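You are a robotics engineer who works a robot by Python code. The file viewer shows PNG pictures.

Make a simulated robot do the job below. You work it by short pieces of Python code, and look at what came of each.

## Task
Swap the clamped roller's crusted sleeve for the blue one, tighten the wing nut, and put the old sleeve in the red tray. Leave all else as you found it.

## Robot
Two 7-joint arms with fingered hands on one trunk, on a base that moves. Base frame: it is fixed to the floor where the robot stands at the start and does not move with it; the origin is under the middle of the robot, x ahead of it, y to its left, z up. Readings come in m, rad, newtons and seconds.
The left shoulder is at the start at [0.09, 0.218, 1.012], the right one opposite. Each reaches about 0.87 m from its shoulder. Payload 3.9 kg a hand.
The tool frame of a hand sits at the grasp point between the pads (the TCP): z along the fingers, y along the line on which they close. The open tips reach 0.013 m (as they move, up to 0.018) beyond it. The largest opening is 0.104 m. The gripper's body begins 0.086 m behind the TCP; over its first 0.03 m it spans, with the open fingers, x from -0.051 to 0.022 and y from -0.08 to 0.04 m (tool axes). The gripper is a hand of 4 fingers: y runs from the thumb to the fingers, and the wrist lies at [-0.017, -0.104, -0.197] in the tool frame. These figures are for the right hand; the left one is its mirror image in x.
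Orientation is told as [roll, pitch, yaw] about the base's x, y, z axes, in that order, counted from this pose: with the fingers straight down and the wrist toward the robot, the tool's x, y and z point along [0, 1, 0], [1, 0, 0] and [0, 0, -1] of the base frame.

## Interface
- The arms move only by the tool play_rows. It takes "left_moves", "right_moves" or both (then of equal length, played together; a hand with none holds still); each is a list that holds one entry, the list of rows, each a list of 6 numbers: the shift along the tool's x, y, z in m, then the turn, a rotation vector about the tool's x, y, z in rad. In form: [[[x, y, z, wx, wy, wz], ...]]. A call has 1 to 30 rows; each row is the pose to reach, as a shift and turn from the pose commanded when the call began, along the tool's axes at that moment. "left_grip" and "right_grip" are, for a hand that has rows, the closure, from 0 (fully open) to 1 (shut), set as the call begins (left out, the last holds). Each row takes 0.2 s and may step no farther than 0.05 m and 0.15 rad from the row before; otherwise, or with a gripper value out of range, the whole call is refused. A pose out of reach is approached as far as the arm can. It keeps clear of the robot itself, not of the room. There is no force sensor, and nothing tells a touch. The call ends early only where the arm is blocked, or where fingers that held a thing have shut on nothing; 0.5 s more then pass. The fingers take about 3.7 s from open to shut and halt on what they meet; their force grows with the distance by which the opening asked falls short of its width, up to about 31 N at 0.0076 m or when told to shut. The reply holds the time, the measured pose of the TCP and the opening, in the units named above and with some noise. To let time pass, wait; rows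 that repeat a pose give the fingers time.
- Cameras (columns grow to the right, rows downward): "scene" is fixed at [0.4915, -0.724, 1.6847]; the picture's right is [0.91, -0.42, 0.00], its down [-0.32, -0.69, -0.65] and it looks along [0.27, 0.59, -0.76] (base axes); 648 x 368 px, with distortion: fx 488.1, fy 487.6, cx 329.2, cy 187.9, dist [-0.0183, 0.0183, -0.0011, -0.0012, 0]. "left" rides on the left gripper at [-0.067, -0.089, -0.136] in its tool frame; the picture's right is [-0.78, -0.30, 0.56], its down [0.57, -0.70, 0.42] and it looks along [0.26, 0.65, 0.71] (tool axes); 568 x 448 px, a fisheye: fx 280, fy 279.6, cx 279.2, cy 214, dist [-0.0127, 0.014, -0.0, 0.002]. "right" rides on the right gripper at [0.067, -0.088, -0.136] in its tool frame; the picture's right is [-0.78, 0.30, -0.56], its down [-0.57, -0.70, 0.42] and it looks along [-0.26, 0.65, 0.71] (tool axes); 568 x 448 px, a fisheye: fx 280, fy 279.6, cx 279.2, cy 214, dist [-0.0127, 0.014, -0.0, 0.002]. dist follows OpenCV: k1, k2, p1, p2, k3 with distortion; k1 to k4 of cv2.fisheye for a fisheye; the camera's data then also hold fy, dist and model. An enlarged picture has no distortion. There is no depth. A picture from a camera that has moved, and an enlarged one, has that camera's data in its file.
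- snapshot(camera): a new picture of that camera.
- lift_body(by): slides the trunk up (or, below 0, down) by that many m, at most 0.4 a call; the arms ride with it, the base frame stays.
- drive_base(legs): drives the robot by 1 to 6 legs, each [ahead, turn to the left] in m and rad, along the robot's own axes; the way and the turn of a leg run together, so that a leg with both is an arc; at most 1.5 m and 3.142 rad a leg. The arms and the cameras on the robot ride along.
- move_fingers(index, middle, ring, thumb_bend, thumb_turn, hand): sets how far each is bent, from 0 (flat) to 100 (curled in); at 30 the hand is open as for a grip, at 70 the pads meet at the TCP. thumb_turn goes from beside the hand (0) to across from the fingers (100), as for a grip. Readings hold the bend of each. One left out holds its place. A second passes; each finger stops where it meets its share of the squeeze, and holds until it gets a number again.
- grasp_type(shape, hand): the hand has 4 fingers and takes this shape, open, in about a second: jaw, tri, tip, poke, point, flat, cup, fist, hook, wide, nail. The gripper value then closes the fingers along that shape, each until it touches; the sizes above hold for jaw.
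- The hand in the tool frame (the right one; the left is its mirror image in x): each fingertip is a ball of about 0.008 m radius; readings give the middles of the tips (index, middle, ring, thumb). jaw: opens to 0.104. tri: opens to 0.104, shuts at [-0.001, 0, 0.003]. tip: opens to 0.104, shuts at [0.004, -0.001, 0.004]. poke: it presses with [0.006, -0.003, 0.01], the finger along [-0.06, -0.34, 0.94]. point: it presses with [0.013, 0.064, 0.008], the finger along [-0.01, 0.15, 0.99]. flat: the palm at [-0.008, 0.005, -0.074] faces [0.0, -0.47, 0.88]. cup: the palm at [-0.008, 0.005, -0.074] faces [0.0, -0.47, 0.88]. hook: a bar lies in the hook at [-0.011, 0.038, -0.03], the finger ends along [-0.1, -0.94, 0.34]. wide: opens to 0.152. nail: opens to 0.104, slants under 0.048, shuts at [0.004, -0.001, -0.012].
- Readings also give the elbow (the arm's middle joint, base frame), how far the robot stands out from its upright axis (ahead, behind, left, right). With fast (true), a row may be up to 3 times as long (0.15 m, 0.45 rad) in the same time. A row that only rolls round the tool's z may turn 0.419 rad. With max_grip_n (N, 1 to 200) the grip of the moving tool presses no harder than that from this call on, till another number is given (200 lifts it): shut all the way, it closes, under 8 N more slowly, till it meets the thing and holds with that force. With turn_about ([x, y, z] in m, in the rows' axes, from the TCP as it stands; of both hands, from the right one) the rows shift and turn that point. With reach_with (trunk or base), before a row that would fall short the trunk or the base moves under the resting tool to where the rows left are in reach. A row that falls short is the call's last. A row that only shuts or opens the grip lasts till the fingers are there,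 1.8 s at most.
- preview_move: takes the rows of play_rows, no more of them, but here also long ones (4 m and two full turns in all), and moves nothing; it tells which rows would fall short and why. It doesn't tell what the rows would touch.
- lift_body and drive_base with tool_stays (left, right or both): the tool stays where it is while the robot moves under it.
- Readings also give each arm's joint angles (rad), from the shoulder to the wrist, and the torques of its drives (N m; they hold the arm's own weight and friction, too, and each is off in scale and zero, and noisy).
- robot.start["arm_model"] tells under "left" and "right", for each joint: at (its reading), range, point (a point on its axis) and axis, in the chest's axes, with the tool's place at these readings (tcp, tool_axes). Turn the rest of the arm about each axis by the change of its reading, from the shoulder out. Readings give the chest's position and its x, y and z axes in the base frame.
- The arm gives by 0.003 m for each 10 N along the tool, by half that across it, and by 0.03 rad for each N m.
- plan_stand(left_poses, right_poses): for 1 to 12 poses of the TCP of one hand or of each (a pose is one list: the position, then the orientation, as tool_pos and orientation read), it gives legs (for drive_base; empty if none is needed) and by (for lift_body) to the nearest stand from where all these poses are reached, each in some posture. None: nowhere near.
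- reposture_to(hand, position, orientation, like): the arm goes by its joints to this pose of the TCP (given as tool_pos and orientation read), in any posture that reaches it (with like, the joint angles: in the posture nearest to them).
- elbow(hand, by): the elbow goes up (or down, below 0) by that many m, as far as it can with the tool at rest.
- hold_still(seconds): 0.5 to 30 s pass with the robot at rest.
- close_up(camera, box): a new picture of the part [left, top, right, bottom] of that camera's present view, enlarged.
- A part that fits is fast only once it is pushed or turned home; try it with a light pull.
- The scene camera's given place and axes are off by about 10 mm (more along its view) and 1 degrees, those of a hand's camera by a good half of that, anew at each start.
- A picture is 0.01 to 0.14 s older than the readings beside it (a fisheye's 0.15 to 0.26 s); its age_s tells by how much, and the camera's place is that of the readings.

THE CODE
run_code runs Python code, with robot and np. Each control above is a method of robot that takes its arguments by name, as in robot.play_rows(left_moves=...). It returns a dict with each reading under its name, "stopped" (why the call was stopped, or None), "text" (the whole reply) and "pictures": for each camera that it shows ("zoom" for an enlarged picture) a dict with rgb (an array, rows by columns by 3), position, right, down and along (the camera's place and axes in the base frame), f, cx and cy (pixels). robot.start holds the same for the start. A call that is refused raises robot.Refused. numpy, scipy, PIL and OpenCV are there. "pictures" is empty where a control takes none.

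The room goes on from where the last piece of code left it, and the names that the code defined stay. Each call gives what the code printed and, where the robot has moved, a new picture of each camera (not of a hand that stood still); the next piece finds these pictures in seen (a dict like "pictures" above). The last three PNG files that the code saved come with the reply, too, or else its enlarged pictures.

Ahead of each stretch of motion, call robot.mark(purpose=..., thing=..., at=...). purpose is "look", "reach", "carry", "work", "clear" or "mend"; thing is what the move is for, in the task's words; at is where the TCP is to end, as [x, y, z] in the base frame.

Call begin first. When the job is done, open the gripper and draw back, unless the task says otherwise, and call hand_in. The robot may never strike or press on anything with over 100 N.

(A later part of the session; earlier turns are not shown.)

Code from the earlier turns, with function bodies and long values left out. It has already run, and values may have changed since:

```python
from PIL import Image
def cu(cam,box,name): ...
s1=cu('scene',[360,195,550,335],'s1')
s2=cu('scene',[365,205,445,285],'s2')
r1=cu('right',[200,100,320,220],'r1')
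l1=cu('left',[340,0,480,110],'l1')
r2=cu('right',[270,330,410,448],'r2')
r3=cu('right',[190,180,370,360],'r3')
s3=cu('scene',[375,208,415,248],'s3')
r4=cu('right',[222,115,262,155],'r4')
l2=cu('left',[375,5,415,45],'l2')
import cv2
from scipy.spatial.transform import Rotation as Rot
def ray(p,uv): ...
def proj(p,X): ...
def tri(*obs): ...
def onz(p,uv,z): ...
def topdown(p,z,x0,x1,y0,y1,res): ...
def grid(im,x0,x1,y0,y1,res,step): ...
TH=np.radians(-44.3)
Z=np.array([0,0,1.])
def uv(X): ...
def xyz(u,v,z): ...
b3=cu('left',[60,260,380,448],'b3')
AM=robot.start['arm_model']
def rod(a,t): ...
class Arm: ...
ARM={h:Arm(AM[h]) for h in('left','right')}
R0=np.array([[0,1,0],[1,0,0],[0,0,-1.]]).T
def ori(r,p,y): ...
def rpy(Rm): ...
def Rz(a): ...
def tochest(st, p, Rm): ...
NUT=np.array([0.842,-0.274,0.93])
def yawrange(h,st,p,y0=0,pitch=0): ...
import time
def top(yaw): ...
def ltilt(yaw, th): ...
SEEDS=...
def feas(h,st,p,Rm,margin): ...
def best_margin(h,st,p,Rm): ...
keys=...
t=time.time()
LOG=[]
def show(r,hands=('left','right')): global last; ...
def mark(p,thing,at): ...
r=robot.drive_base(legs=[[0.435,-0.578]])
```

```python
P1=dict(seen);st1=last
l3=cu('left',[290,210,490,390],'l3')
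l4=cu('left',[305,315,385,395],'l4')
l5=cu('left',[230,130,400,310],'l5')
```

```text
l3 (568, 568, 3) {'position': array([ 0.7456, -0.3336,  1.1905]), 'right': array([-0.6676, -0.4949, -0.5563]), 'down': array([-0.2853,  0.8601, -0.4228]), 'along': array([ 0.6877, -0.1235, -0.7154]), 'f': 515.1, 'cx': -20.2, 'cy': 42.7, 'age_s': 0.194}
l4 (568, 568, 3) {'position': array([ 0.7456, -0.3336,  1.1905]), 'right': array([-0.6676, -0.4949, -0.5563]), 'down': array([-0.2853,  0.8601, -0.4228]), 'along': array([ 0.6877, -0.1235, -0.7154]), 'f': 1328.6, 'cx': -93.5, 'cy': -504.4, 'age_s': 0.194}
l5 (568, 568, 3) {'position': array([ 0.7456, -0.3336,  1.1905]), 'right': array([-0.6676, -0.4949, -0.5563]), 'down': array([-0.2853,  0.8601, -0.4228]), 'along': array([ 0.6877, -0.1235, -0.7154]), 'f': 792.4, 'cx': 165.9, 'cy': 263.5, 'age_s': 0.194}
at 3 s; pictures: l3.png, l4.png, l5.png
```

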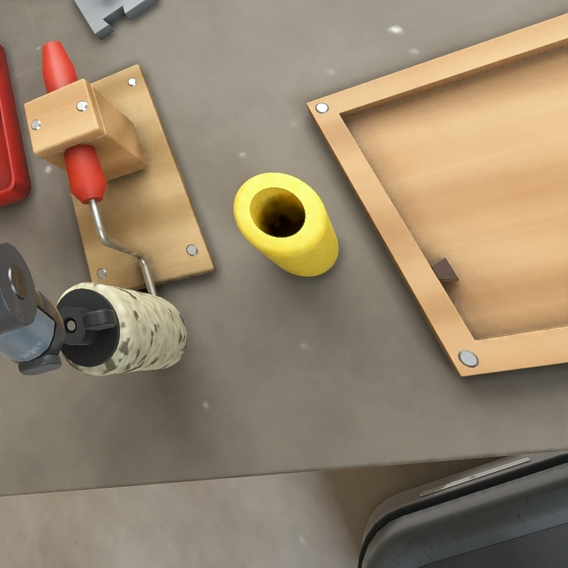

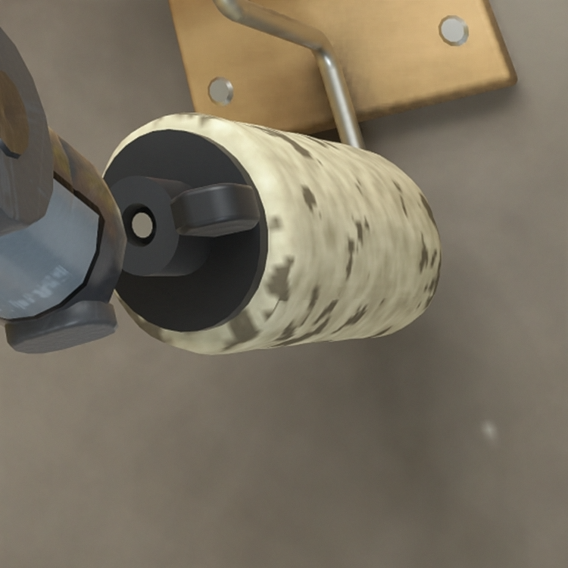

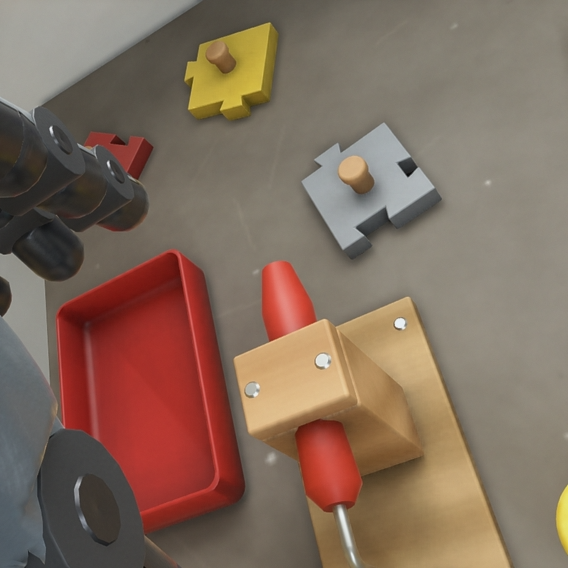

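```python
r5=cu('right',[160,320,330,448],'r5')
r6=cu('right',[0,100,170,340],'r6')
s4=cu('scene',[370,150,490,250],'s4')
```

```text
r5 (568, 568, 3) {'position': array([ 0.6002, -0.5752,  1.2815]), 'right': array([-0.1661, -0.814 ,  0.5566]), 'down': array([-0.8994, -0.1065, -0.424 ]), 'along': array([ 0.4044, -0.571 , -0.7144]), 'f': 657.9, 'cx': 406.6, 'cy': -248.1, 'age_s': 0.253}
r6 (568, 568, 3) {'position': array([ 0.6002, -0.5752,  1.2815]), 'right': array([-0.1661, -0.814 ,  0.5566]), 'down': array([-0.8994, -0.1065, -0.424 ]), 'along': array([ 0.4044, -0.571 , -0.7144]), 'f': 386.0, 'cx': 696.6, 'cy': 266.5, 'age_s': 0.253}
s4 (372, 648, 3) {'position': array([ 0.4915, -0.724 ,  1.6847]), 'right': array([ 0.9088, -0.4172,  0.    ]), 'down': array([-0.3167, -0.6901, -0.6507]), 'along': array([ 0.2715,  0.5914, -0.7593]), 'f': 1809.6, 'cx': -50.8, 'cy': 140.6, 'age_s': 0.091}
at 3 s; pictures: r5.png, r6.png, s4.png
```

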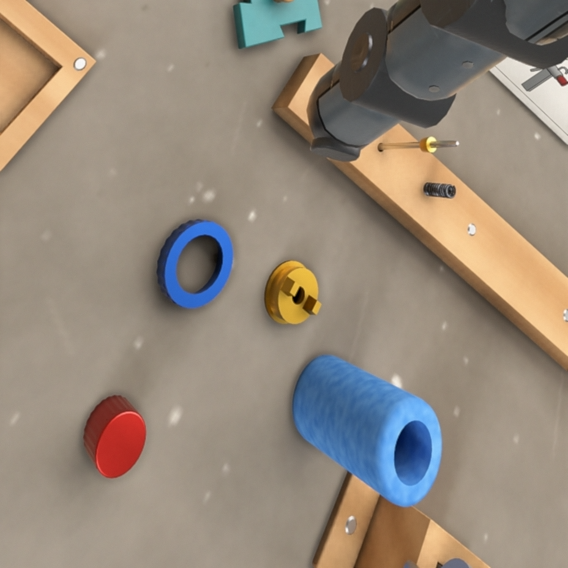

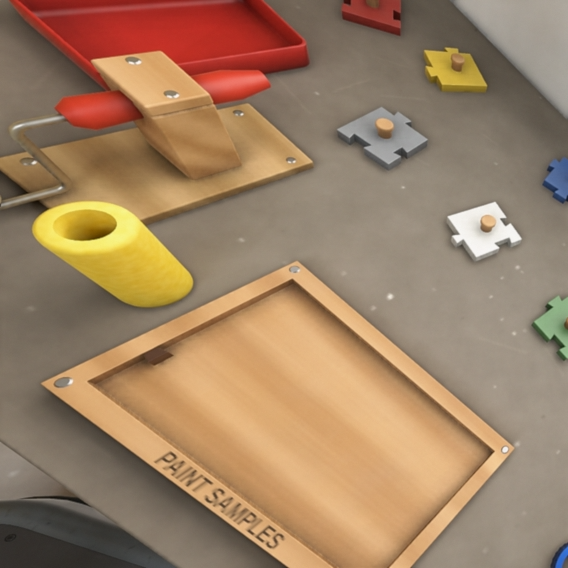

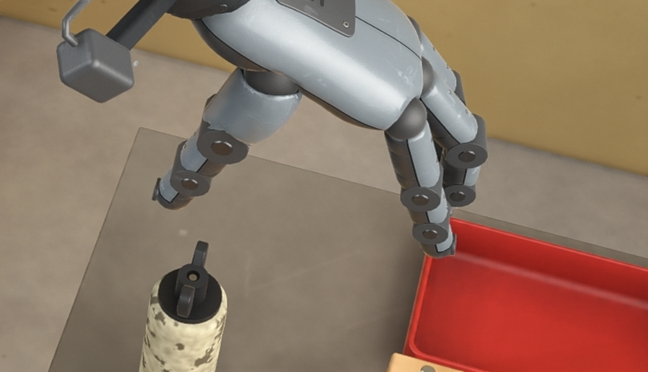

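```python
from scipy.optimize import least_squares
CAM={}
def reg(cam,*ps):
    for p in ps: p['cam']=cam
reg('scene',s1,s2,s3,s4);reg('right',r1,r2,r3,r4,r5,r6);reg('left',l1,l2,l3,l4,l5)
OBS={
'nut':[(s3,(322,151)),(r4,(324,252)),(l2,(266,243)),(l4,(139,224))],
'tip':[(s3,(322,156)),(r4,(322,256)),(l4,(142,225))],
'csl':[(s2,(570,209)),(r1,(374,221)),(l2,(314,163)),(l5,(252,390)),(r6,(133,61))],
'csr':[(s2,(555,278)),(r1,(397,276)),(l2,(474,88)),(l5,(323,361)),(r6,(171,94))],
'yel':[(s1,(168,243)),(r1,(305,418)),(l1,(383,210)),(l3,(278,212)),(r6,(84,225))],
'bbr':[(s1,(364,290)),(r1,(381,395)),(l1,(292,263)),(l5,(401,324)),(r6,(291,160))],
'bfr':[(r1,(190,401)),(l1,(270,376)),(l4,(454,31))],
'bfl':[(s2,(352,246)),(l4,(220,91)),(r6,(28,161))],
'ts1':[(s1,(46,328)),(r3,(120,143)),(l1,(462,394)),(l3,(468,358)),(r6,(64,382))],
'ts2':[(r3,(269,120)),(l1,(473,247)),(l3,(322,107)),(r6,(294,269))],
'gk':[(s1,(500,327)),(l1,(317,160)),(l5,(353,169)),(r6,(385,124))],
'yk':[(l1,(258,99)),(l5,(217,52)),(r6,(458,59))],
'blue':[(r2,(358,457)),(r5,(413,452))],
'bsc':[(r2,(377,356)),(r5,(471,230))],
'ndl':[(r2,(322,218)),(r5,(381,147))],
'rcap':[(r2,(130,293)),(r5,(121,445))],
}
def pose(r,h): return np.array(r[h+'_tool_pos']),ori(*r[h+'_orientation'])
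def tipw(r,h,i):
    p,Rm=pose(r,h);return p+Rm@np.array(r[h+'_fingertips'][i])
KNOWN=[(s4,(174,193),tipw(st1,'left',3),0.002),(s4,(437,243),tipw(st1,'left',0),0.002)]
def adj(p,d):
    M=np.stack([p['right'],p['down'],p['along']],1);q=dict(p)
    q['position']=p['position']+M@d[:3];M2=M@Rot.from_rotvec(d[3:]).as_matrix()
    q['right'],q['down'],q['along']=M2.T;return q
def vkey(p): return (p['cam'],)+tuple(np.round(p['position'],4))+tuple(np.round(p['along'],4))
def BA(verbose=True):
    global CAL,VIEW,PTS
    cams=['scene','left','right'];names=list(OBS)
    views=sorted({vkey(p) for o in OBS.values() for p,_ in o if p['cam']!='scene'})
    x0=np.r_[np.zeros(18+6*len(views)),np.concatenate([tri(*OBS[n])[0] for n in names])]
    def unpack(x):
        return {c:x[6*i:6*i+6] for i,c in enumerate(cams)},{v:x[18+6*i:24+6*i] for i,v in enumerate(views)},{n:x[18+6*len(views)+3*i:][:3] for i,n in enumerate(names)}
    def err(p,q,X,c,vw):
        o,d=ray(adj(p,c[p['cam']]+vw.get(vkey(p),0)),q);w=X-o
        return w-d*(w@d),np.linalg.norm(w)
    def res(x):
        c,vw,pt=unpack(x);out=[]
        for k in cams: out.append(c[k]/(np.r_[.008,.008,.015,.015,.015,.015] if k=='scene' else np.r_[.004,.004,.006,.008,.008,.008]))
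        for v in views: out.append(vw[v]/np.r_[.0007,.0007,.0007,.0015,.0015,.0015])
        for n in names:
            for p,q in OBS[n]:
                e,D=err(p,q,pt[n],c,vw);out.append(e/np.hypot(0.0003,D*0.8/p['f']))
        for p,q,X,s in KNOWN: out.append(err(p,q,X,c,{})[0]/s)
        return np.concatenate(out)
    sol=least_squares(res,x0,x_scale=0.01,loss='soft_l1',f_scale=2)
    CAL,VIEW,PTS=unpack(sol.x)
    cov=np.linalg.inv(sol.jac.T@sol.jac);sd=unpack(np.sqrt(np.diag(cov)))
    print('cost',sol.cost,len(sol.fun))
    for k in cams:print(k,CAL[k],sd[0][k])
    if verbose:
        for v in views:print(v[:4],VIEW[v])
    for n in names:
        if verbose or n in('nut','tip','blue'): print(n,uv(PTS[n]),sd[2][n],[round(1000*np.linalg.norm(err(p,q,PTS[n],CAL,VIEW)[0]),1) for p,q in OBS[n]])
def C(p): return adj(p,CAL[p['cam']]+VIEW.get(vkey(p),0))
def cu(cam,box,name):
    p=robot.close_up(camera=cam,box=[int(b) for b in box])['pictures']['zoom'];p['cam']=cam
    Image.fromarray(p['rgb']).save(name+'.png');return p
BA()
for h,p in(('left',l5),('left',l4),('right',r5)):
    print(h,[proj(C(p),tipw(st1,h,i)) for i in range(4)])
```

```text
cost 9.37193852086477 219
scene [-0.0028 -0.009  -0.0154  0.0009  0.0074  0.0046] [0.0047 0.005  0.0043 0.0059 0.0056 0.0031]
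left [ 0.0024  0.0011  0.0012 -0.0047 -0.0049  0.0036] [0.0018 0.0026 0.0033 0.0036 0.0042 0.0027]
right [-0.0022 -0.0021 -0.0138  0.0018 -0.0095  0.001 ] [0.0028 0.0021 0.0026 0.0036 0.0029 0.0035]
('left', np.float64(0.3941), np.float64(-0.0019), np.float64(1.1925)) [ 0.0001  0.0001  0.0001 -0.0004  0.0004  0.0003]
('left', np.float64(0.7456), np.float64(-0.3336), np.float64(1.1905)) [-0.     -0.0001 -0.0001  0.0002 -0.0006 -0.0002]
('right', np.float64(0.4006), np.float64(-0.2832), np.float64(1.2806)) [ 0.0002 -0.0001 -0.0002  0.0001  0.0004  0.0001]
('right', np.float64(0.6002), np.float64(-0.5752), np.float64(1.2815)) [-0.0003  0.0001  0.      0.     -0.0007 -0.0001]
nut [0.7929 0.3992 0.9333] [0.0025 0.0025 0.0039] [np.float64(0.1), np.float64(0.1), np.float64(0.1), np.float64(0.1)]
tip [0.793  0.3993 0.9317] [0.0025 0.0025 0.0039] [np.float64(0.1), np.float64(0.1), np.float64(0.2)]
csl [0.9239 0.418  0.8809] [0.003  0.0025 0.0042] [np.float64(0.2), np.float64(0.0), np.float64(0.1), np.float64(0.2), np.float64(0.3)]
csr [0.9238 0.3816 0.8808] [0.0029 0.0024 0.0041] [np.float64(0.1), np.float64(0.1), np.float64(0.0), np.float64(0.1), np.float64(0.3)]
yel [0.8275 0.2976 0.8787] [0.0025 0.0022 0.0041] [np.float64(0.2), np.float64(0.2), np.float64(0.1), np.float64(0.2), np.float64(0.2)]
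bbr [0.9792 0.3654 0.7787] [0.0034 0.0024 0.0047] [np.float64(0.6), np.float64(0.1), np.float64(0.4), np.float64(0.4), np.float64(0.0)]
bfr [0.8381 0.3653 0.779 ] [0.0029 0.0025 0.0045] [np.float64(0.0), np.float64(0.1), np.float64(0.0)]
bfl [0.8377 0.4349 0.7818] [0.0034 0.0028 0.0056] [np.float64(0.3), np.float64(0.2), np.float64(0.7)]
ts1 [0.7545 0.2488 0.7873] [0.0024 0.0022 0.0044] [np.float64(0.5), np.float64(0.3), np.float64(0.1), np.float64(0.1), np.float64(0.2)]
ts2 [0.9021 0.2487 0.7873] [0.0028 0.0022 0.0046] [np.float64(0.3), np.float64(0.7), np.float64(0.3), np.float64(0.5)]
gk [1.0777 0.3566 0.8004] [0.0037 0.0024 0.0047] [np.float64(0.2), np.float64(0.5), np.float64(0.2), np.float64(1.0)]
yk [1.2403 0.4227 0.8007] [0.0054 0.0029 0.0053] [np.float64(0.4), np.float64(0.1), np.float64(0.5)]
blue [ 0.8519 -0.2999  0.8737] [0.0022 0.0024 0.0051] [np.float64(0.0), np.float64(0.0)]
bsc [ 0.983  -0.3433  0.7939] [0.0024 0.0036 0.006 ] [np.float64(0.0), np.float64(0.0)]
ndl [ 0.9841 -0.2434  0.7942] [0.0024 0.0029 0.0058] [np.float64(0.1), np.float64(0.1)]
rcap [ 0.7823 -0.183   0.7955] [0.002  0.0019 0.0052] [np.float64(0.2), np.float64(0.2)]
left [array([128.2642, 193.7765]), array([ 63.3806, 247.1761]), array([-10.5261, 290.8529]), array([252.6828, 690.6896])]
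left [array([-156.6032, -621.304 ]), array([-265.3921, -531.7699]), array([-389.3098, -458.5379]), array([ 52.0069, 211.8597])]
right [array([ 443.7184, -277.5429]), array([ 494.4983, -239.7161]), array([ 553.6816, -207.1337]), array([349.1467, 104.004 ])]
at 3 s; pictures: none, as the robot has not moved
```

```python
def overlay(p,name,balls=(),lines=(),scale=1):
    im=cv2.resize(p['rgb'],None,fx=scale,fy=scale,interpolation=cv2.INTER_CUBIC).copy();q=C(p)
    ls=list(lines)
    for X,rad in balls:
        w=X-q['position'];w=w/np.linalg.norm(w)
        if w@q['along']<0.05: continue
        a=np.cross(w,[0.3,0.2,1]);a/=np.linalg.norm(a);b=np.cross(w,a)
        t=np.linspace(0,2*np.pi,40)[:,None];ls.append(X+rad*(np.cos(t)*a+np.sin(t)*b));ls.append(X+0.0002*(np.cos(t)*a+np.sin(t)*b))
    for l in ls:
        cv2.polylines(im,[np.round(((proj(q,l)+0.5)*scale-0.5)*16).astype(np.int32)],False,(0,255,0),1,cv2.LINE_AA,4)
    Image.fromarray(im).save(name+'.png')
def circ(c,r,n=Z):
    a=np.cross(n,[1,0.1,0]);a/=np.linalg.norm(a);b=np.cross(n,a);t=np.linspace(0,2*np.pi,60)[:,None];return c+r*(np.cos(t)*a+np.sin(t)*b)
def tips(h,r=None): return [(tipw(r or last,h,i),0.008) for i in range(4)]
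lf=cu('left',[205,165,285,235],'o1');overlay(lf,'o1',tips('left'))
rf=cu('right',[275,170,355,240],'o2');overlay(rf,'o2',tips('right'))
overlay(s4,'o3',tips('left'),scale=2)
```

```text
at 3 s; pictures: o1.png, o2.png, o3.png
```

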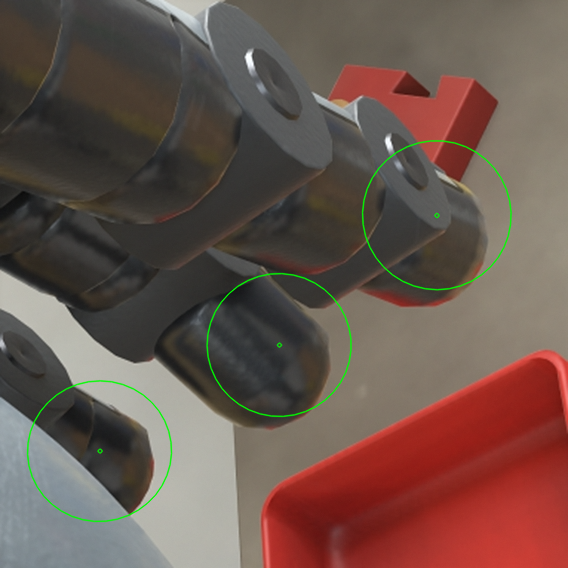

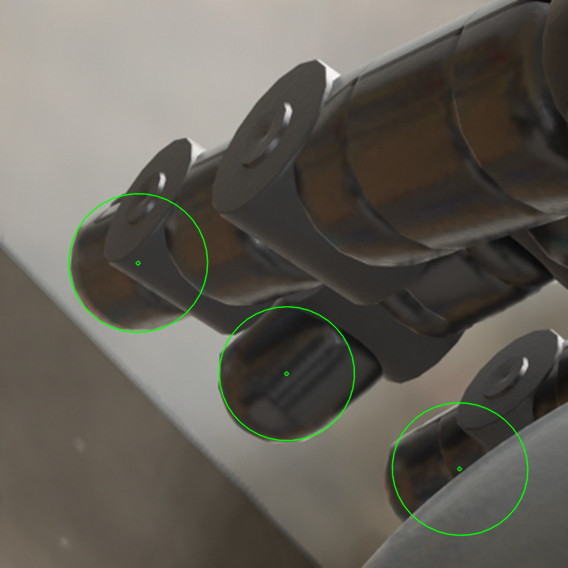

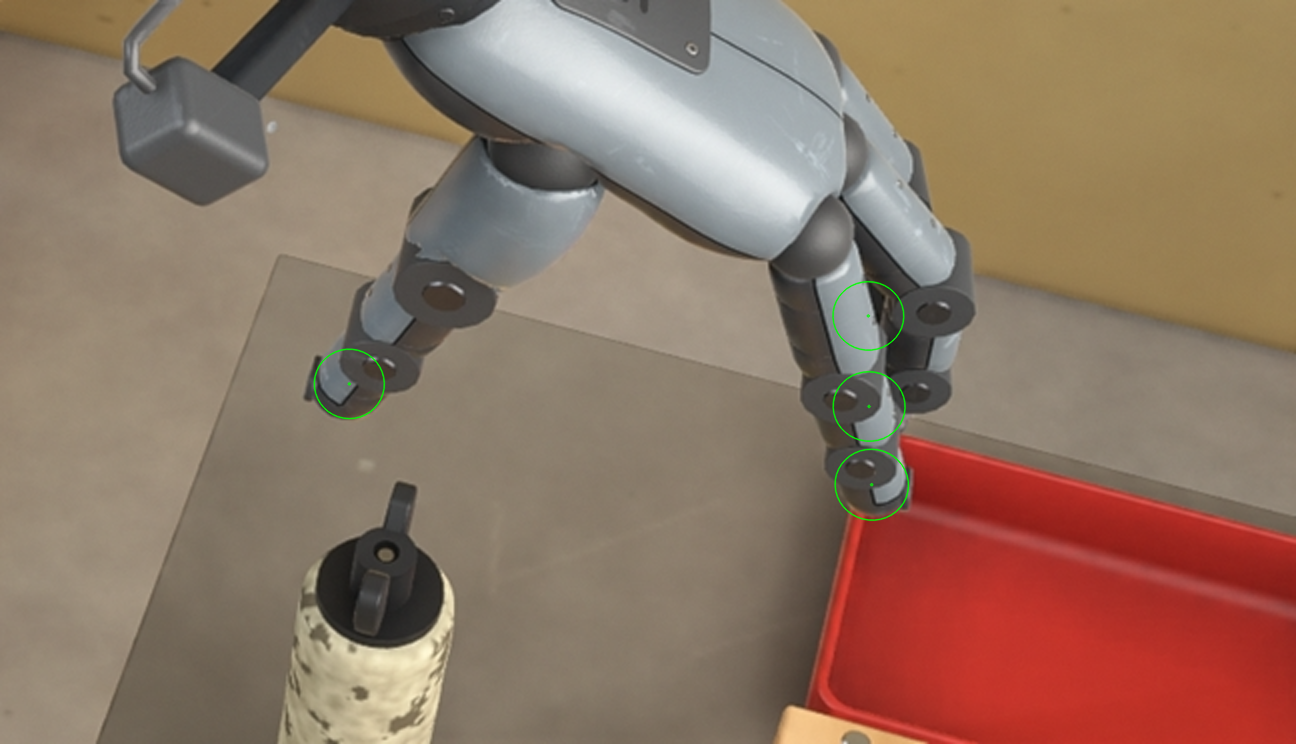

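```python
KNOWN+=[(lf,(412,232),tipw(st1,'left',0),0.0006),(lf,(257,356),tipw(st1,'left',1),0.0006),(rf,(136,263),tipw(st1,'right',0),0.0006),(rf,(284,375),tipw(st1,'right',1),0.0006)]
BA()
N=PTS['nut'].copy()
def nutlines(N,ang,hh=0.016,hr=0.0075,fr=0.0165,wr=0.021,wt=0.003,wh=0.008):
    ls=[circ(N,hr),circ(N-hh*Z,fr),circ(N-(hh+0.004)*Z,fr)]
    a=np.array([np.cos(ang),np.sin(ang),0]);b=np.cross(Z,a)
    for s in(1,-1):
        ls.append(np.array([N+s*a*r+b*t+wh*Z for r,t in[(0.012,wt),(wr,wt),(wr,-wt),(0.012,-wt),(0.012,wt)]]))
    return ls
for p,n in((s3,'o1'),(r4,'o2'),(l2,'o3')): overlay(p,n,lines=nutlines(N,TH+np.radians(91))+[circ(N-0.025*Z,0.019),circ(N-0.13*Z,0.019)],scale=2)
print(uv(tri((C(s3),(347,68)),(C(r4),(310,182)),(C(l2),(195,243)))[0]),uv(tri((C(s3),(305,200)),(C(r4),(355,290)),(C(l2),(355,172)),(C(l4),(205,212)))[0]))
```

```text
cost 11.560021767134863 231
scene [-0.0034 -0.0105 -0.0135 -0.0025  0.0088  0.0054] [0.0046 0.0049 0.0037 0.0055 0.0053 0.0031]
left [ 0.0045 -0.0004  0.0018 -0.0046 -0.0045  0.0045] [0.001  0.0008 0.0019 0.0034 0.0039 0.0023]
right [-0.0024 -0.0025 -0.0123 -0.     -0.0087  0.0007] [0.0008 0.0008 0.0017 0.0031 0.0027 0.0026]
('left', np.float64(0.3941), np.float64(-0.0019), np.float64(1.1925)) [ 0.      0.0001  0.0001 -0.0004  0.0003  0.0001]
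('left', np.float64(0.7456), np.float64(-0.3336), np.float64(1.1905)) [-0.0004  0.0003 -0.0001 -0.     -0.001   0.    ]
('right', np.float64(0.4006), np.float64(-0.2832), np.float64(1.2806)) [ 0.0004  0.0001  0.     -0.0002  0.0007  0.0004]
('right', np.float64(0.6002), np.float64(-0.5752), np.float64(1.2815)) [-0.0002  0.0002 -0.0002 -0.0001 -0.0007 -0.0003]
nut [0.7938 0.3976 0.9329] [0.0017 0.0008 0.0017] [np.float64(0.1), np.float64(0.1), np.float64(0.1), np.float64(0.2)]
tip [0.7939 0.3977 0.9312] [0.0017 0.0009 0.0018] [np.float64(0.1), np.float64(0.0), np.float64(0.1)]
csl [0.9247 0.4163 0.8805] [0.002 0.001 0.002] [np.float64(0.2), np.float64(0.1), np.float64(0.1), np.float64(0.2), np.float64(0.3)]
csr [0.9245 0.38   0.8804] [0.002 0.001 0.002] [np.float64(0.1), np.float64(0.1), np.float64(0.0), np.float64(0.1), np.float64(0.2)]
yel [0.8283 0.2962 0.8785] [0.0017 0.0008 0.0019] [np.float64(0.2), np.float64(0.3), np.float64(0.1), np.float64(0.4), np.float64(0.4)]
bbr [0.9799 0.3637 0.7783] [0.0024 0.0012 0.0026] [np.float64(0.6), np.float64(0.2), np.float64(0.4), np.float64(0.4), np.float64(0.1)]
bfr [0.8389 0.3637 0.7788] [0.0021 0.001  0.0023] [np.float64(0.1), np.float64(0.1), np.float64(0.0)]
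bfl [0.8388 0.4338 0.7802] [0.0026 0.0014 0.0039] [np.float64(0.4), np.float64(0.2), np.float64(0.5)]
ts1 [0.7554 0.2476 0.7872] [0.0018 0.0009 0.0023] [np.float64(0.4), np.float64(0.2), np.float64(0.1), np.float64(0.1), np.float64(0.3)]
ts2 [0.9027 0.2473 0.7871] [0.002  0.0011 0.0025] [np.float64(0.4), np.float64(0.8), np.float64(0.3), np.float64(0.5)]
gk [1.0783 0.355  0.7999] [0.0027 0.0014 0.0027] [np.float64(0.2), np.float64(0.6), np.float64(0.2), np.float64(0.8)]
yk [1.2406 0.4208 0.8001] [0.0043 0.0021 0.0035] [np.float64(0.4), np.float64(0.1), np.float64(0.7)]
blue [ 0.8523 -0.3003  0.8737] [0.0018 0.0023 0.0033] [np.float64(0.1), np.float64(0.0)]
bsc [ 0.983  -0.3438  0.7942] [0.002  0.0036 0.0043] [np.float64(0.1), np.float64(0.1)]
ndl [ 0.9842 -0.2439  0.7945] [0.0018 0.0029 0.004 ] [np.float64(0.0), np.float64(0.0)]
rcap [ 0.7828 -0.1834  0.7956] [0.0016 0.0017 0.0033] [np.float64(0.3), np.float64(0.2)]
[0.793  0.413  0.9401] [0.7934 0.3805 0.9389]
at 3 s; pictures: o1.png, o2.png, o3.png
```

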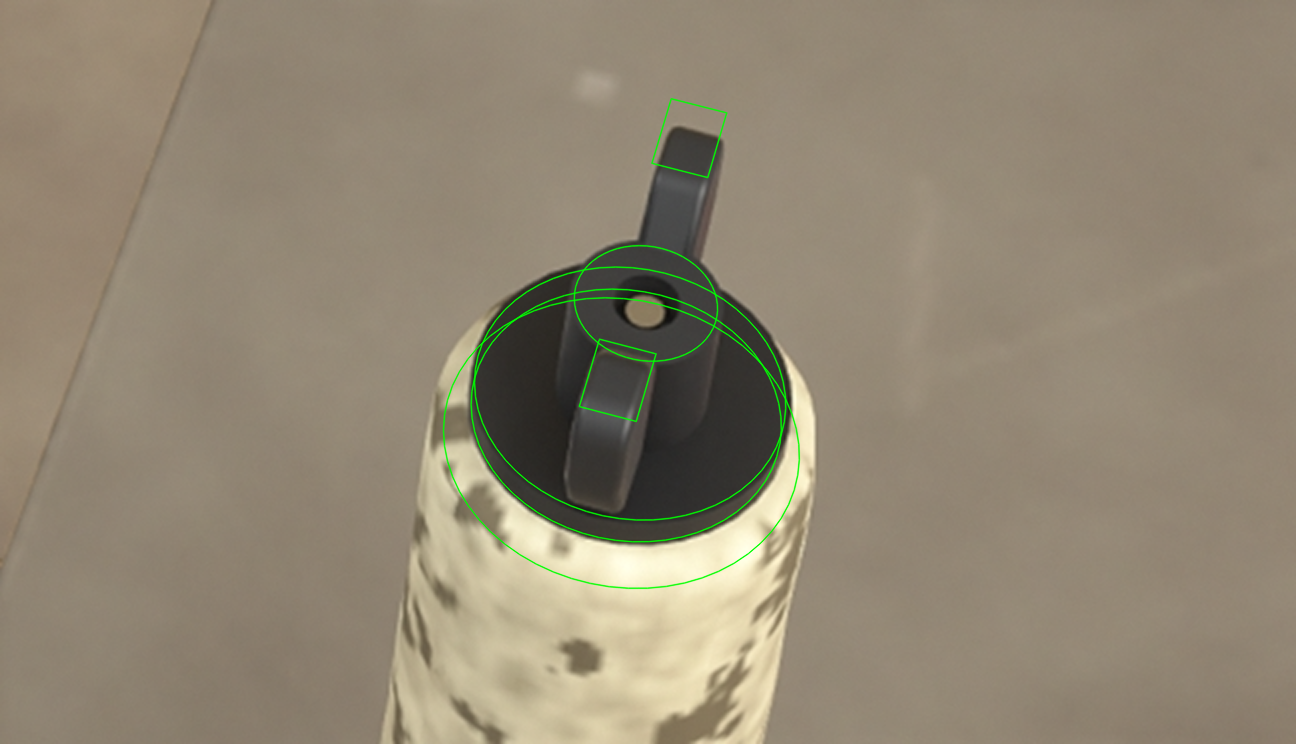

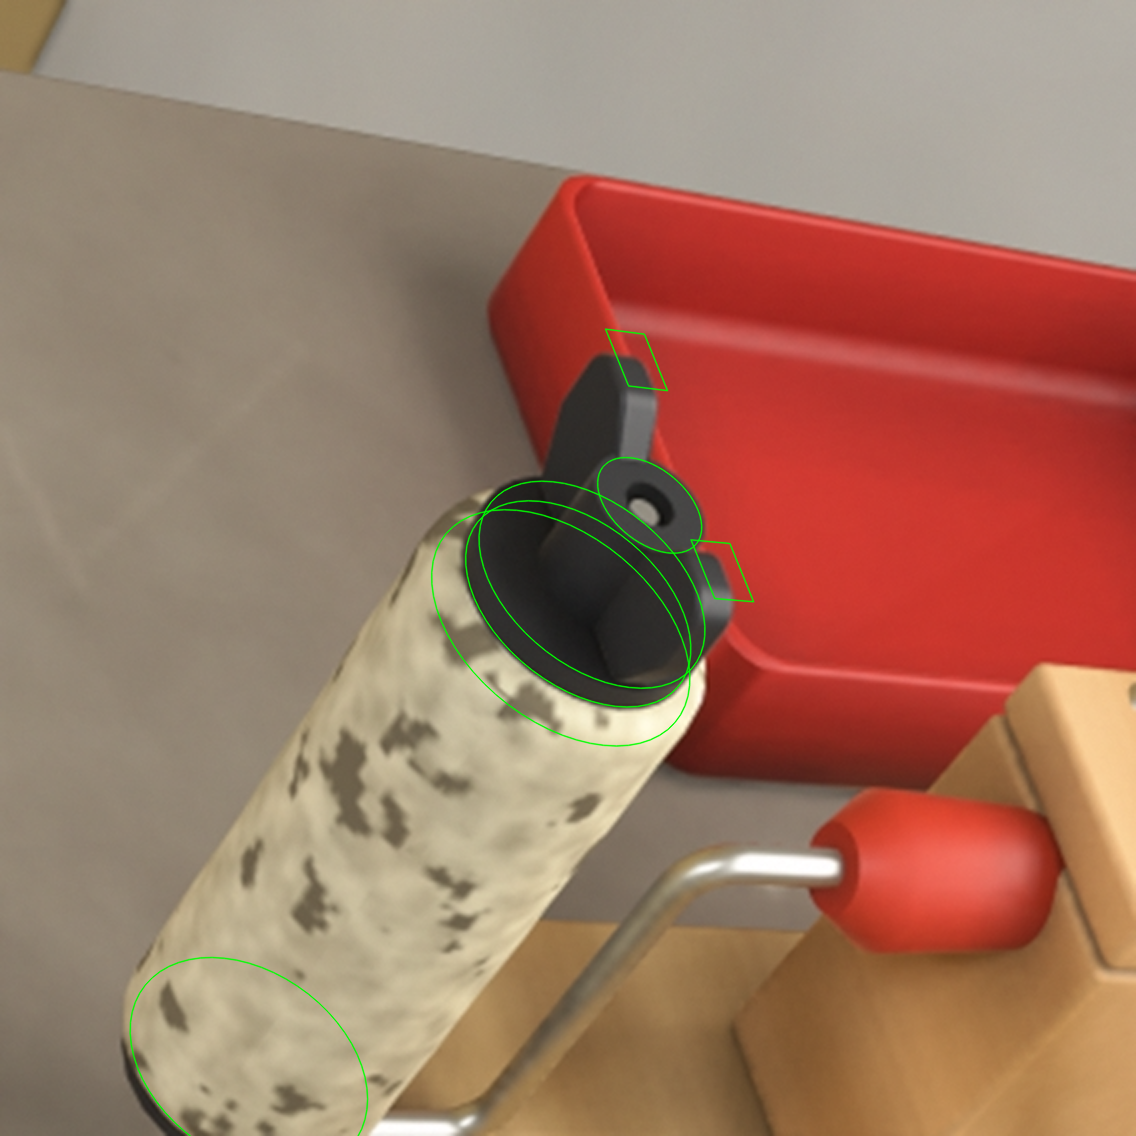

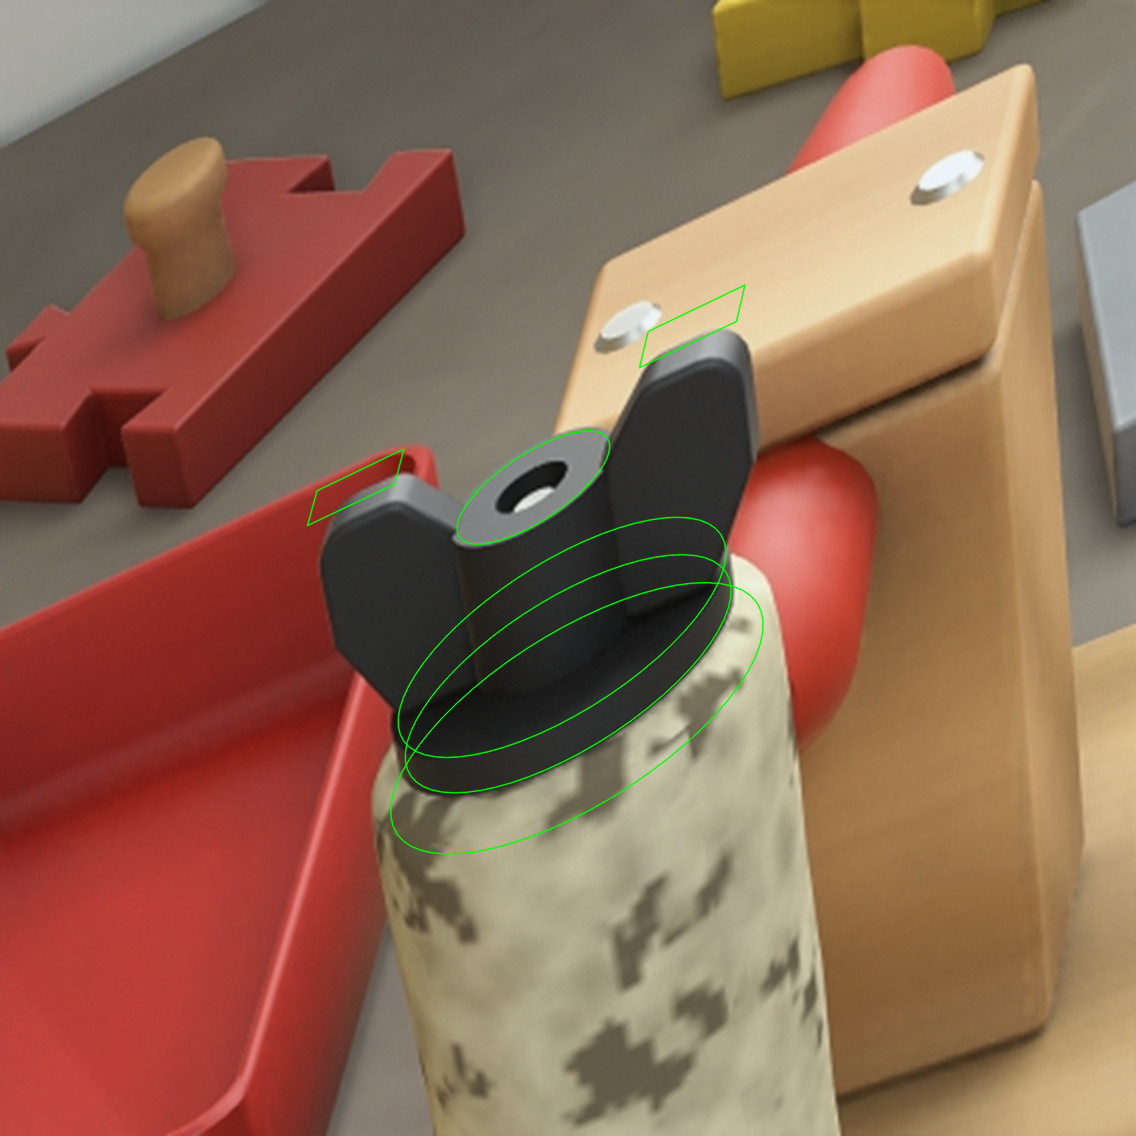

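```python
def T(*obs): 
    X,e=tri(*[(C(p),q) for p,q in obs]);return uv(X),e
print('wire',T((s2,(345,303)),(r4,(236,562)),(l4,(323,42))),T((s2,(370,222)),(r4,(348,437)),(l3,(102,240))))
print('tray corners',T((s1,(341,38)),(r4,(287,90)),(l1,(31,373))),T((s1,(534,86)),(r1,(398,103)),(l5,(58,311))),T((s1,(523,187)),(r1,(450,224)),(l5,(174,251))),T((s2,(546,187)),(r4,(378,333)),(l5,(215,484))))
print('tray bottom',T((s1,(509,205)),(l5,(203,273))),T((r4,(341,385)),(l5,(241,497))))
st=[last['robot x, y, heading'][0],last['robot x, y, heading'][1],last['robot x, y, heading'][2],1.2]
def elbow_w(h,st,q):
    ps=ARM[h].fk(q,True)[2];return uv(Rz(st[2])@ps[3]+np.array([st[0],st[1],st[3]]))
for cz in(1.15,1.2,1.25):
    st[3]=cz;print(cz);q=ARM['right'].at
    for y in (0,45,90,135,180,200):
        q,e=ARM['right'].ik(*tochest(st,N,top(y)),q,80);print(' R',y,np.round(q,2),round(e,4),np.round(elbow_w('right',st,q),2))
    q=ARM['left'].at
    for p,Rm in[(xyz(.8,.48,1.03),ltilt(25,40)),(xyz(.70,.53,.92),ltilt(35,80)),(xyz(.794,.398,.89),ltilt(35,80)),(xyz(.794,.398,1.04),ltilt(35,80)),(xyz(.9,.5,1.),ltilt(-25,40)),(xyz(.975,.523,.795),ltilt(-90,-10))]:
        q,e=ARM['left'].ik(*tochest(st,p,Rm),q,80);print(' L',np.round(q,2),round(e,4),np.round(elbow_w('left',st,q),2))
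```

```text
wire (array([0.8429, 0.3988, 0.7844]), array([0.0006, 0.0005, 0.0009])) (array([0.8447, 0.3984, 0.8555]), array([0.0002, 0.0011, 0.0009]))
tray corners (array([0.9211, 0.5874, 0.8036]), array([0.0003, 0.0005, 0.0004])) (array([1.0875, 0.5938, 0.7983]), array([0.0005, 0.0003, 0.0008])) (array([1.0862, 0.4874, 0.7987]), array([0.0005, 0.    , 0.0005])) (array([0.9192, 0.4826, 0.8028]), array([0.0013, 0.0015, 0.0025]))
tray bottom (array([1.0837, 0.4867, 0.7668]), array([0.0015, 0.0015])) (array([0.9188, 0.4825, 0.7745]), array([0.0027, 0.0027]))
1.15
 R 0 [ 1.38  0.41 -1.38  2.07  0.81 -1.85  2.05] 0.0001 [0.8  0.05 1.12]
 R 45 [ 1.38  0.7  -1.43  2.22  0.76 -1.25  1.37] 0.0 [ 0.8  -0.03  1.15]
 R 90 [ 1.47  0.82 -1.44  2.12  1.33 -0.77  0.33] 0.0 [ 0.8  -0.06  1.18]
 R 135 [ 1.42  0.63 -1.23  1.75  2.   -1.13 -0.86] 0.0 [ 0.81 -0.01  1.15]
 R 180 [ 1.47  0.34 -1.18  1.37  2.12 -1.67 -1.58] 0.0 [0.8  0.08 1.15]
 R 200 [ 1.56  0.23 -1.24  1.24  2.14 -1.83 -1.89] 0.0001 [0.79 0.11 1.16]
 L [ 0.34 -0.21  0.21  2.46  0.26 -1.96  0.52] 0.0227 [0.53 0.4  0.89]
 L [-0.91  0.68  0.35  2.46  2.04 -0.44  0.2 ] 0.0003 [0.17 0.55 1.02]
 L [-0.23  1.2  -0.45  2.42  2.44  0.36 -0.11] 0.0001 [0.33 0.69 1.03]
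 L [-0.15  1.48 -0.11  2.46  2.81  0.24  0.  ] 0.0599 [0.35 0.72 1.12]
 L [ 0.83  1.26 -0.63  1.69  2.15 -1.13  0.03] 0.0 [0.51 0.71 1.12]
 L [ 0.9   0.76 -0.78  1.15  1.74 -1.29 -1.51] 0.0 [0.61 0.63 1.05]
1.2
 R 0 [ 1.1   0.32 -1.35  1.99  0.51 -1.9   1.91] 0.0001 [0.77 0.04 1.08]
 R 45 [ 1.15  0.63 -1.4   2.15  0.58 -1.29  1.28] 0.0 [ 0.79 -0.03  1.13]
 R 90 [ 1.31  0.76 -1.43  2.08  1.18 -0.77  0.32] 0.0 [ 0.8  -0.06  1.18]
 R 135 [ 1.34  0.59 -1.28  1.73  1.93 -1.08 -0.9 ] 0.0 [ 0.8  -0.01  1.18]
 R 180 [ 1.41  0.3  -1.23  1.33  2.05 -1.62 -1.64] 0.0 [0.79 0.08 1.17]
 R 200 [ 1.48  0.19 -1.29  1.21  2.06 -1.78 -1.94] 0.0001 [0.78 0.12 1.18]
 L [ 0.23 -0.35  0.23  2.46  0.18 -1.89  0.35] 0.0129 [0.51 0.36 0.94]
 L [-0.61 -0.16  0.46  2.37  1.49 -1.17  0.21] 0.0002 [0.28 0.36 0.95]
 L [-0.62 -0.1  -0.13  2.29  1.08 -0.7   0.28] 0.0001 [0.27 0.36 0.95]
 L [-0.42  0.91 -0.39  2.46 -0.41 -0.28  2.45] 0.0002 [0.28 0.63 1.03]
 L [ 1.    1.3  -1.24  1.39 -0.57  0.98  2.58] 0.0 [0.53 0.71 1.19]
 L [ 1.02  0.69 -1.31  0.61 -0.85  1.17  1.08] 0.0 [0.63 0.6  1.1 ]
1.25
 R 0 [ 0.98  0.29 -1.4   1.91  0.37 -1.83  1.88] 0.0 [0.75 0.04 1.1 ]
 R 45 [ 1.06  0.59 -1.47  2.08  0.45 -1.22  1.28] 0.0 [ 0.78 -0.03  1.15]
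 R 90 [ 1.3   0.72 -1.56  2.01  1.08 -0.66  0.36] 0.0 [ 0.8  -0.05  1.22]
 R 135 [ 1.34  0.56 -1.4   1.67  1.94 -0.98 -0.97] 0.0 [0.8  0.   1.22]
 R 180 [ 1.37  0.26 -1.31  1.27  2.03 -1.55 -1.71] 0.0 [0.79 0.09 1.21]
 R 200 [ 1.42  0.14 -1.35  1.14  2.01 -1.72 -2.01] 0.0001 [0.77 0.12 1.21]
 L [ 0.01 -0.35  0.15  2.46  0.24 -1.7   0.3 ] 0.0031 [0.45 0.35 0.98]
 L [-0.59 -0.16  0.46  2.22  1.53 -1.16  0.06] 0.0002 [0.28 0.36 0.99]
 L [-0.59 -0.11 -0.07  2.14  1.26 -0.69  0.08] 0.0001 [0.28 0.36 0.99]
 L [-0.52  0.57 -0.39  2.46  0.22 -0.3   1.54] 0.0001 [0.25 0.54 1.03]
 L [ 1.21  1.29 -1.68  1.41 -0.25  0.85  2.32] 0.0 [0.54 0.7  1.27]
 L [ 1.04  0.54 -1.66  0.36 -0.46  1.15  0.89] 0.0001 [0.65 0.57 1.13]
at 3 s; pictures: none, as the robot has not moved
```

```python
mark('reach','wing nut',last['right_tool_pos'])
r=robot.lift_body(by=0.23,tool_stays='both');show(r)
from scipy.interpolate import CubicSpline, PchipInterpolator
from scipy.spatial.transform import Slerp
CMD={}
def sync(h,n=8):
    ps=[];Rs=[]
    for i in range(n):
        r=robot.snapshot(camera='scene')
        if h+'_tool_pos' not in r: r=last
        p,Rm=pose(r,h);ps.append(p);Rs.append(Rm)
    return np.mean(ps,0),Rot.from_matrix(Rs).mean().as_matrix(),np.std(ps,0)
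for h in('left','right'):
    p,Rm,sd=sync(h);CMD[h]=(p,Rm);print(uv(p),np.degrees(rpy(Rm)),sd)
def rows(h,poses):
    p0,Rr=CMD[h]
    return [[float(x) for x in np.r_[Rr.T@(p-p0),Rot.from_matrix(Rr.T@Rm).as_rotvec()]] for p,Rm in poses]
def prev(**kw):
    r=robot.preview_move(**{h+'_moves':[rows(h,ps)] for h,ps in kw.items()});print(r['text']);return r
def play(left=None,right=None,quiet=False,**kw):
    a={};hs=[]
    for h,ps in(('left',left),('right',right)):
        if ps is not None: a[h+'_moves']=[rows(h,ps)];hs.append((h,ps))
    r=robot.play_rows(**a,**kw)
    for h,ps in hs: CMD[h]=ps[-1]
    show(r,[h for h,_ in hs])
    for h,_ in hs:
        p,Rm=pose(r,h);print('   err mm',np.round(1000*uv(p-CMD[h][0]),1),'deg',np.round(np.degrees(uv(Rot.from_matrix(Rm@CMD[h][1].T).as_rotvec())),2),'tq',r[h+'_joint torques'])
    if r['stopped']: print(r['text'])
    return r
def P(u,v,z,yaw,th=0): return xyz(u,v,z),ltilt(yaw,th)
def path(W,n,ts=None,ease=0.5):
    W=np.array(W,float)
    if ts is None:
        d=np.maximum(np.linalg.norm(np.diff(W[:,:3],axis=0),axis=1)/0.04,np.linalg.norm(np.diff(W[:,3:],axis=0),axis=1)/8);ts=np.r_[0,np.cumsum(d)]
    ts=np.array(ts,float)/ts[-1];f=PchipInterpolator(ts,W);s=np.arange(1,n+1)/n
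    s=s-ease*np.sin(2*np.pi*s)/(2*np.pi)
    return [P(*f(x)) for x in s]
def cur(h,th=0):
    p,Rm=CMD[h];y=uv(Rm[:,1]);return list(uv(p))+[np.degrees(np.arctan2(y[1],y[0])),np.degrees(np.arcsin(-Rm[2,0]))]
def steps(h,ps):
    a=[CMD[h]]+ps
    return max(np.linalg.norm(x[0]-y[0]) for x,y in zip(a,a[1:])),max(Rot.from_matrix(x[1].T@y[1]).magnitude() for x,y in zip(a,a[1:]))
nu,nv,nz=uv(N)
Lp=path([cur('left'),[.79,.50,1.045,20,30],[.715,.545,.945,30,70]],14)
Rp=path([cur('right'),[.85,.22,1.10,5,0],[nu,nv,.985,0,0]],14,ease=0.3)
print(steps('left',Lp),steps('right',Rp))
r=prev(left=Lp,right=Rp);print(r.keys())
prev(left=Lp+[P(nu,nv,.89,30,70),P(nu,nv,.96,30,70),P(nu,nv,1.04,30,70),P(.9,.52,1.0,-30,30),P(.975,.538,.86,-90,-20),P(.975,.538,.79,-90,-20)]);
```

```text
t 6.9 stopped None base [0.4138, -0.123, -0.565] chest z 1.2221
  left uvz [0.841  0.3637 1.0552] rpy [ 0.   0.  11.8] w 0.1037 q [0.995, 0.988, -0.977, 2.417, 0.764, -1.686, 1.473] elbow [0.59 0.67 1.17]
  right uvz [ 0.9303 -0.0399  1.1443] rpy [-0.1  0.1 11.8] w 0.1036 q [0.079, 1.337, 0.326, 2.309, 1.243, -1.525, 0.663] elbow [ 0.59 -0.27  1.17]
[0.841  0.3637 1.0552] [  0.       0.     -32.4867] [0. 0. 0.]
[ 0.9303 -0.0399  1.1443] [ -0.0573   0.1146 -32.4867] [0. 0. 0.]
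(np.float64(0.02902126377342051), 0.13373811752318604) (np.float64(0.04413483106579424), 0.019147031078547292)
left hand would fall short: row 7, 8, 9, 10, 11, 12, 13, 14 (row 7: the arm would meet the robot's body; short by 0.009 m and 0.052 rad; another posture of the arm reaches the last pose; with reach_with the robot looks for a place from which the rows are in reach)
left fingertips at the last pose, as now bent (base frame): [[0.948, -0.129, 0.956], [0.95, -0.122, 0.934], [0.953, -0.111, 0.913], [0.834, -0.094, 0.946]]
right fingertips at the last pose, as now bent (base frame): [[0.896, -0.302, 0.984], [0.881, -0.319, 0.983], [0.864, -0.337, 0.987], [0.803, -0.228, 0.985]]
dict_keys(['stopped', 'text', 'left hand would fall short', 'left fingertips at the last pose, as now bent (base frame)', 'right fingertips at the last pose, as now bent (base frame)', 'pictures'])
left hand would fall short: row 7, 8, 9, 10, 11, 12, 13, 14, 15, 16, 17, 18 (row 7: the arm would meet the robot's body; short by 0.009 m and 0.052 rad; another posture of the arm reaches the last pose; with reach_with the robot looks for a place from which the rows are in reach)
left fingertips at the last pose, as now bent (base frame): [[1.025, -0.329, 0.784], [1.04, -0.345, 0.791], [1.055, -0.36, 0.803], [1.116, -0.251, 0.79]]
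at 7 s; pictures: scene
```

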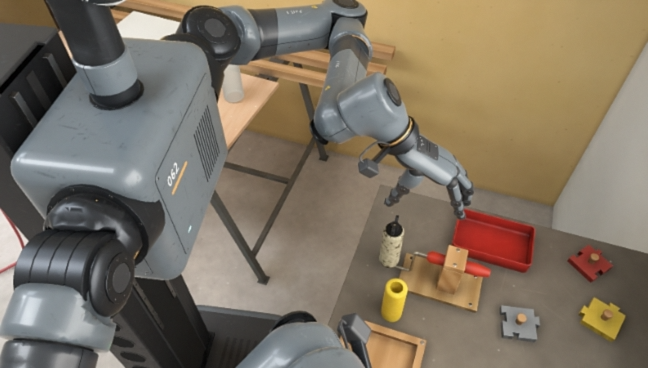

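```python
def pv(**kw):
    r=robot.preview_move(**{h+'_moves':[rows(h,ps)] for h,ps in kw.items()})
    return {k:v for k,v in r.items() if 'short' in k or (k=='stopped' and v)} or r['text'][:80]
for th in (70,55):
  for yw in (30,20):
    for park in ([.75,.57,.95,yw-15,th],[.74,.56,.945,yw,th]):
        Lp=path([cur('left'),[.82,.52,1.04,5,20],park],10)
        print(th,yw,park,pv(left=Lp+[P(nu-.02,nv+.05,.91,yw,th),P(nu,nv,.89,yw,th),P(nu,nv,.94,yw,th),P(nu,nv,.99,yw,th),P(nu,nv,1.04,yw,th),P(.9,.52,1.0,-30,30),P(.975,.538,.86,-90,th-90),P(.975,.538,.79,-90,th-90)]))
```

```text
70 30 [0.75, 0.57, 0.95, 15, 70] every row is in reach
left fingertips at the last pose, as now bent (base frame)
70 30 [0.74, 0.56, 0.945, 30, 70] every row is in reach
left fingertips at the last pose, as now bent (base frame)
70 20 [0.75, 0.57, 0.95, 5, 70] every row is in reach
left fingertips at the last pose, as now bent (base frame)
70 20 [0.74, 0.56, 0.945, 20, 70] every row is in reach
left fingertips at the last pose, as now bent (base frame)
55 30 [0.75, 0.57, 0.95, 15, 55] {'left hand would fall short': 'row 15 (row 15: joint 4, 7 at its end (1 is at the shoulder); short by 0.021 m and 0.0 rad; another posture of the arm reaches the last pose; with reach_with the robot looks for a place from which the rows are in reach)'}
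55 30 [0.74, 0.56, 0.945, 30, 55] {'left hand would fall short': 'row 15 (row 15: joint 4 at its end (1 is at the shoulder); short by 0.027 m and 0.0 rad; another posture of the arm reaches the last pose; with reach_with the robot looks for a place from which the rows are in reach)'}
55 20 [0.75, 0.57, 0.95, 5, 55] every row is in reach
left fingertips at the last pose, as now bent (base frame)
55 20 [0.74, 0.56, 0.945, 20, 55] every row is in reach
left fingertips at the last pose, as now bent (base frame)
at 7 s; pictures: scene
```

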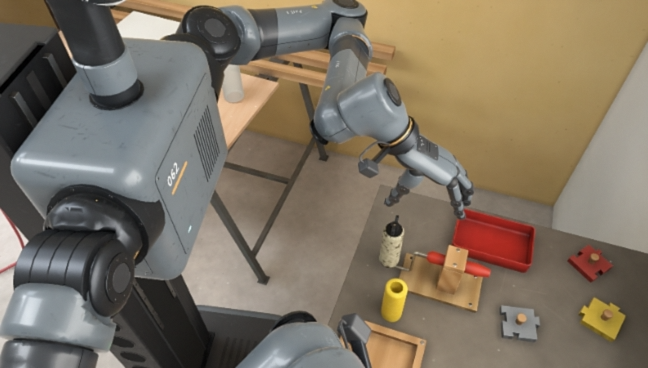

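```python
def campose(h,pz):
    p=P1[h];p0,Rr=pose(st1,h);q=dict(p);M=pz[1]@Rr.T
    q['position']=pz[0]+M@(p['position']-p0)
    for k in('right','down','along'):q[k]=M@p[k]
    q['cam']=h;return adj(q,CAL[h])
PARK=[.745,.565,.935,22,70]
print(proj(campose('left',P(*PARK)),N),proj(campose('right',P(nu,nv,.975,0)),N),proj(campose('right',P(nu,nv,.932,0)),N))
Lp=path([cur('left'),[.82,.52,1.04,8,22],PARK],15)
Rp=path([cur('right'),[.85,.22,1.10,5,0],[nu,nv+.001,.975,0,0]],15,ease=0.35)
print(steps('left',Lp),steps('right',Rp));res=pv(left=Lp,right=Rp);print(res)
if isinstance(res,str):
    mark('reach','wing nut',N)
    r=robot.grasp_type(shape='tri',hand='right');print(r['right_fingertips'],r['right_bend'])
    r=play(left=Lp,right=Rp,right_grip=0.55);print(r['right_fingertips'],r['right_bend'])
```

```text
[410.0821 289.7962] [257.0769 283.7396] [288.6986 268.7534]
(np.float64(0.03143982073095206), 0.1287222700367551) (np.float64(0.04272596876562225), 0.018530251270314376)
every row is in reach
left fingertips at the last pose, as now bent (base frame)
[[0.0124, 0.0583, 0.003], [-0.011, 0.0596, 0.0039], [-0.0302, -0.0071, -0.0506], [0.0006, -0.06, 0.0009]] [30.0, 30.0, 93.0, 30.0, 98.0]
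t 11.8 stopped None base [0.4138, -0.123, -0.565] chest z 1.2264
  left uvz [0.7439 0.567  0.9363] rpy [-70.1  -0.2  22.4] w 0.1037 q [-0.504, 0.515, 0.332, 2.159, 1.712, -0.923, 0.251] elbow [0.26 0.55 1.  ]
  right uvz [0.7921 0.3981 0.9752] rpy [-0.1 -0.3 -0.2] w 0.0464 q [1.398, 0.421, -1.494, 2.054, 0.792, -1.766, 2.115] elbow [0.8  0.05 1.2 ]
   err mm [-1.1  2.   1.3] deg [-0.06 -0.21  0.36] tq [2.29, 7.17, 4.39, 7.21, 0.3, 0.43, -0.01]
   err mm [-1.7 -0.5  0.2] deg [-0.06 -0.29 -0.16] tq [13.29, 2.19, 13.21, -0.04, -1.6, -0.37, 0.01]
[[0.0095, 0.0306, 0.0042], [-0.0111, 0.0311, 0.0036], [-0.0299, -0.0072, -0.0547], [0.0002, -0.0324, 0.003]] [52.0, 52.0, 95.0, 52.0, 100.0]
at 12 s; pictures: scene, right, left
```

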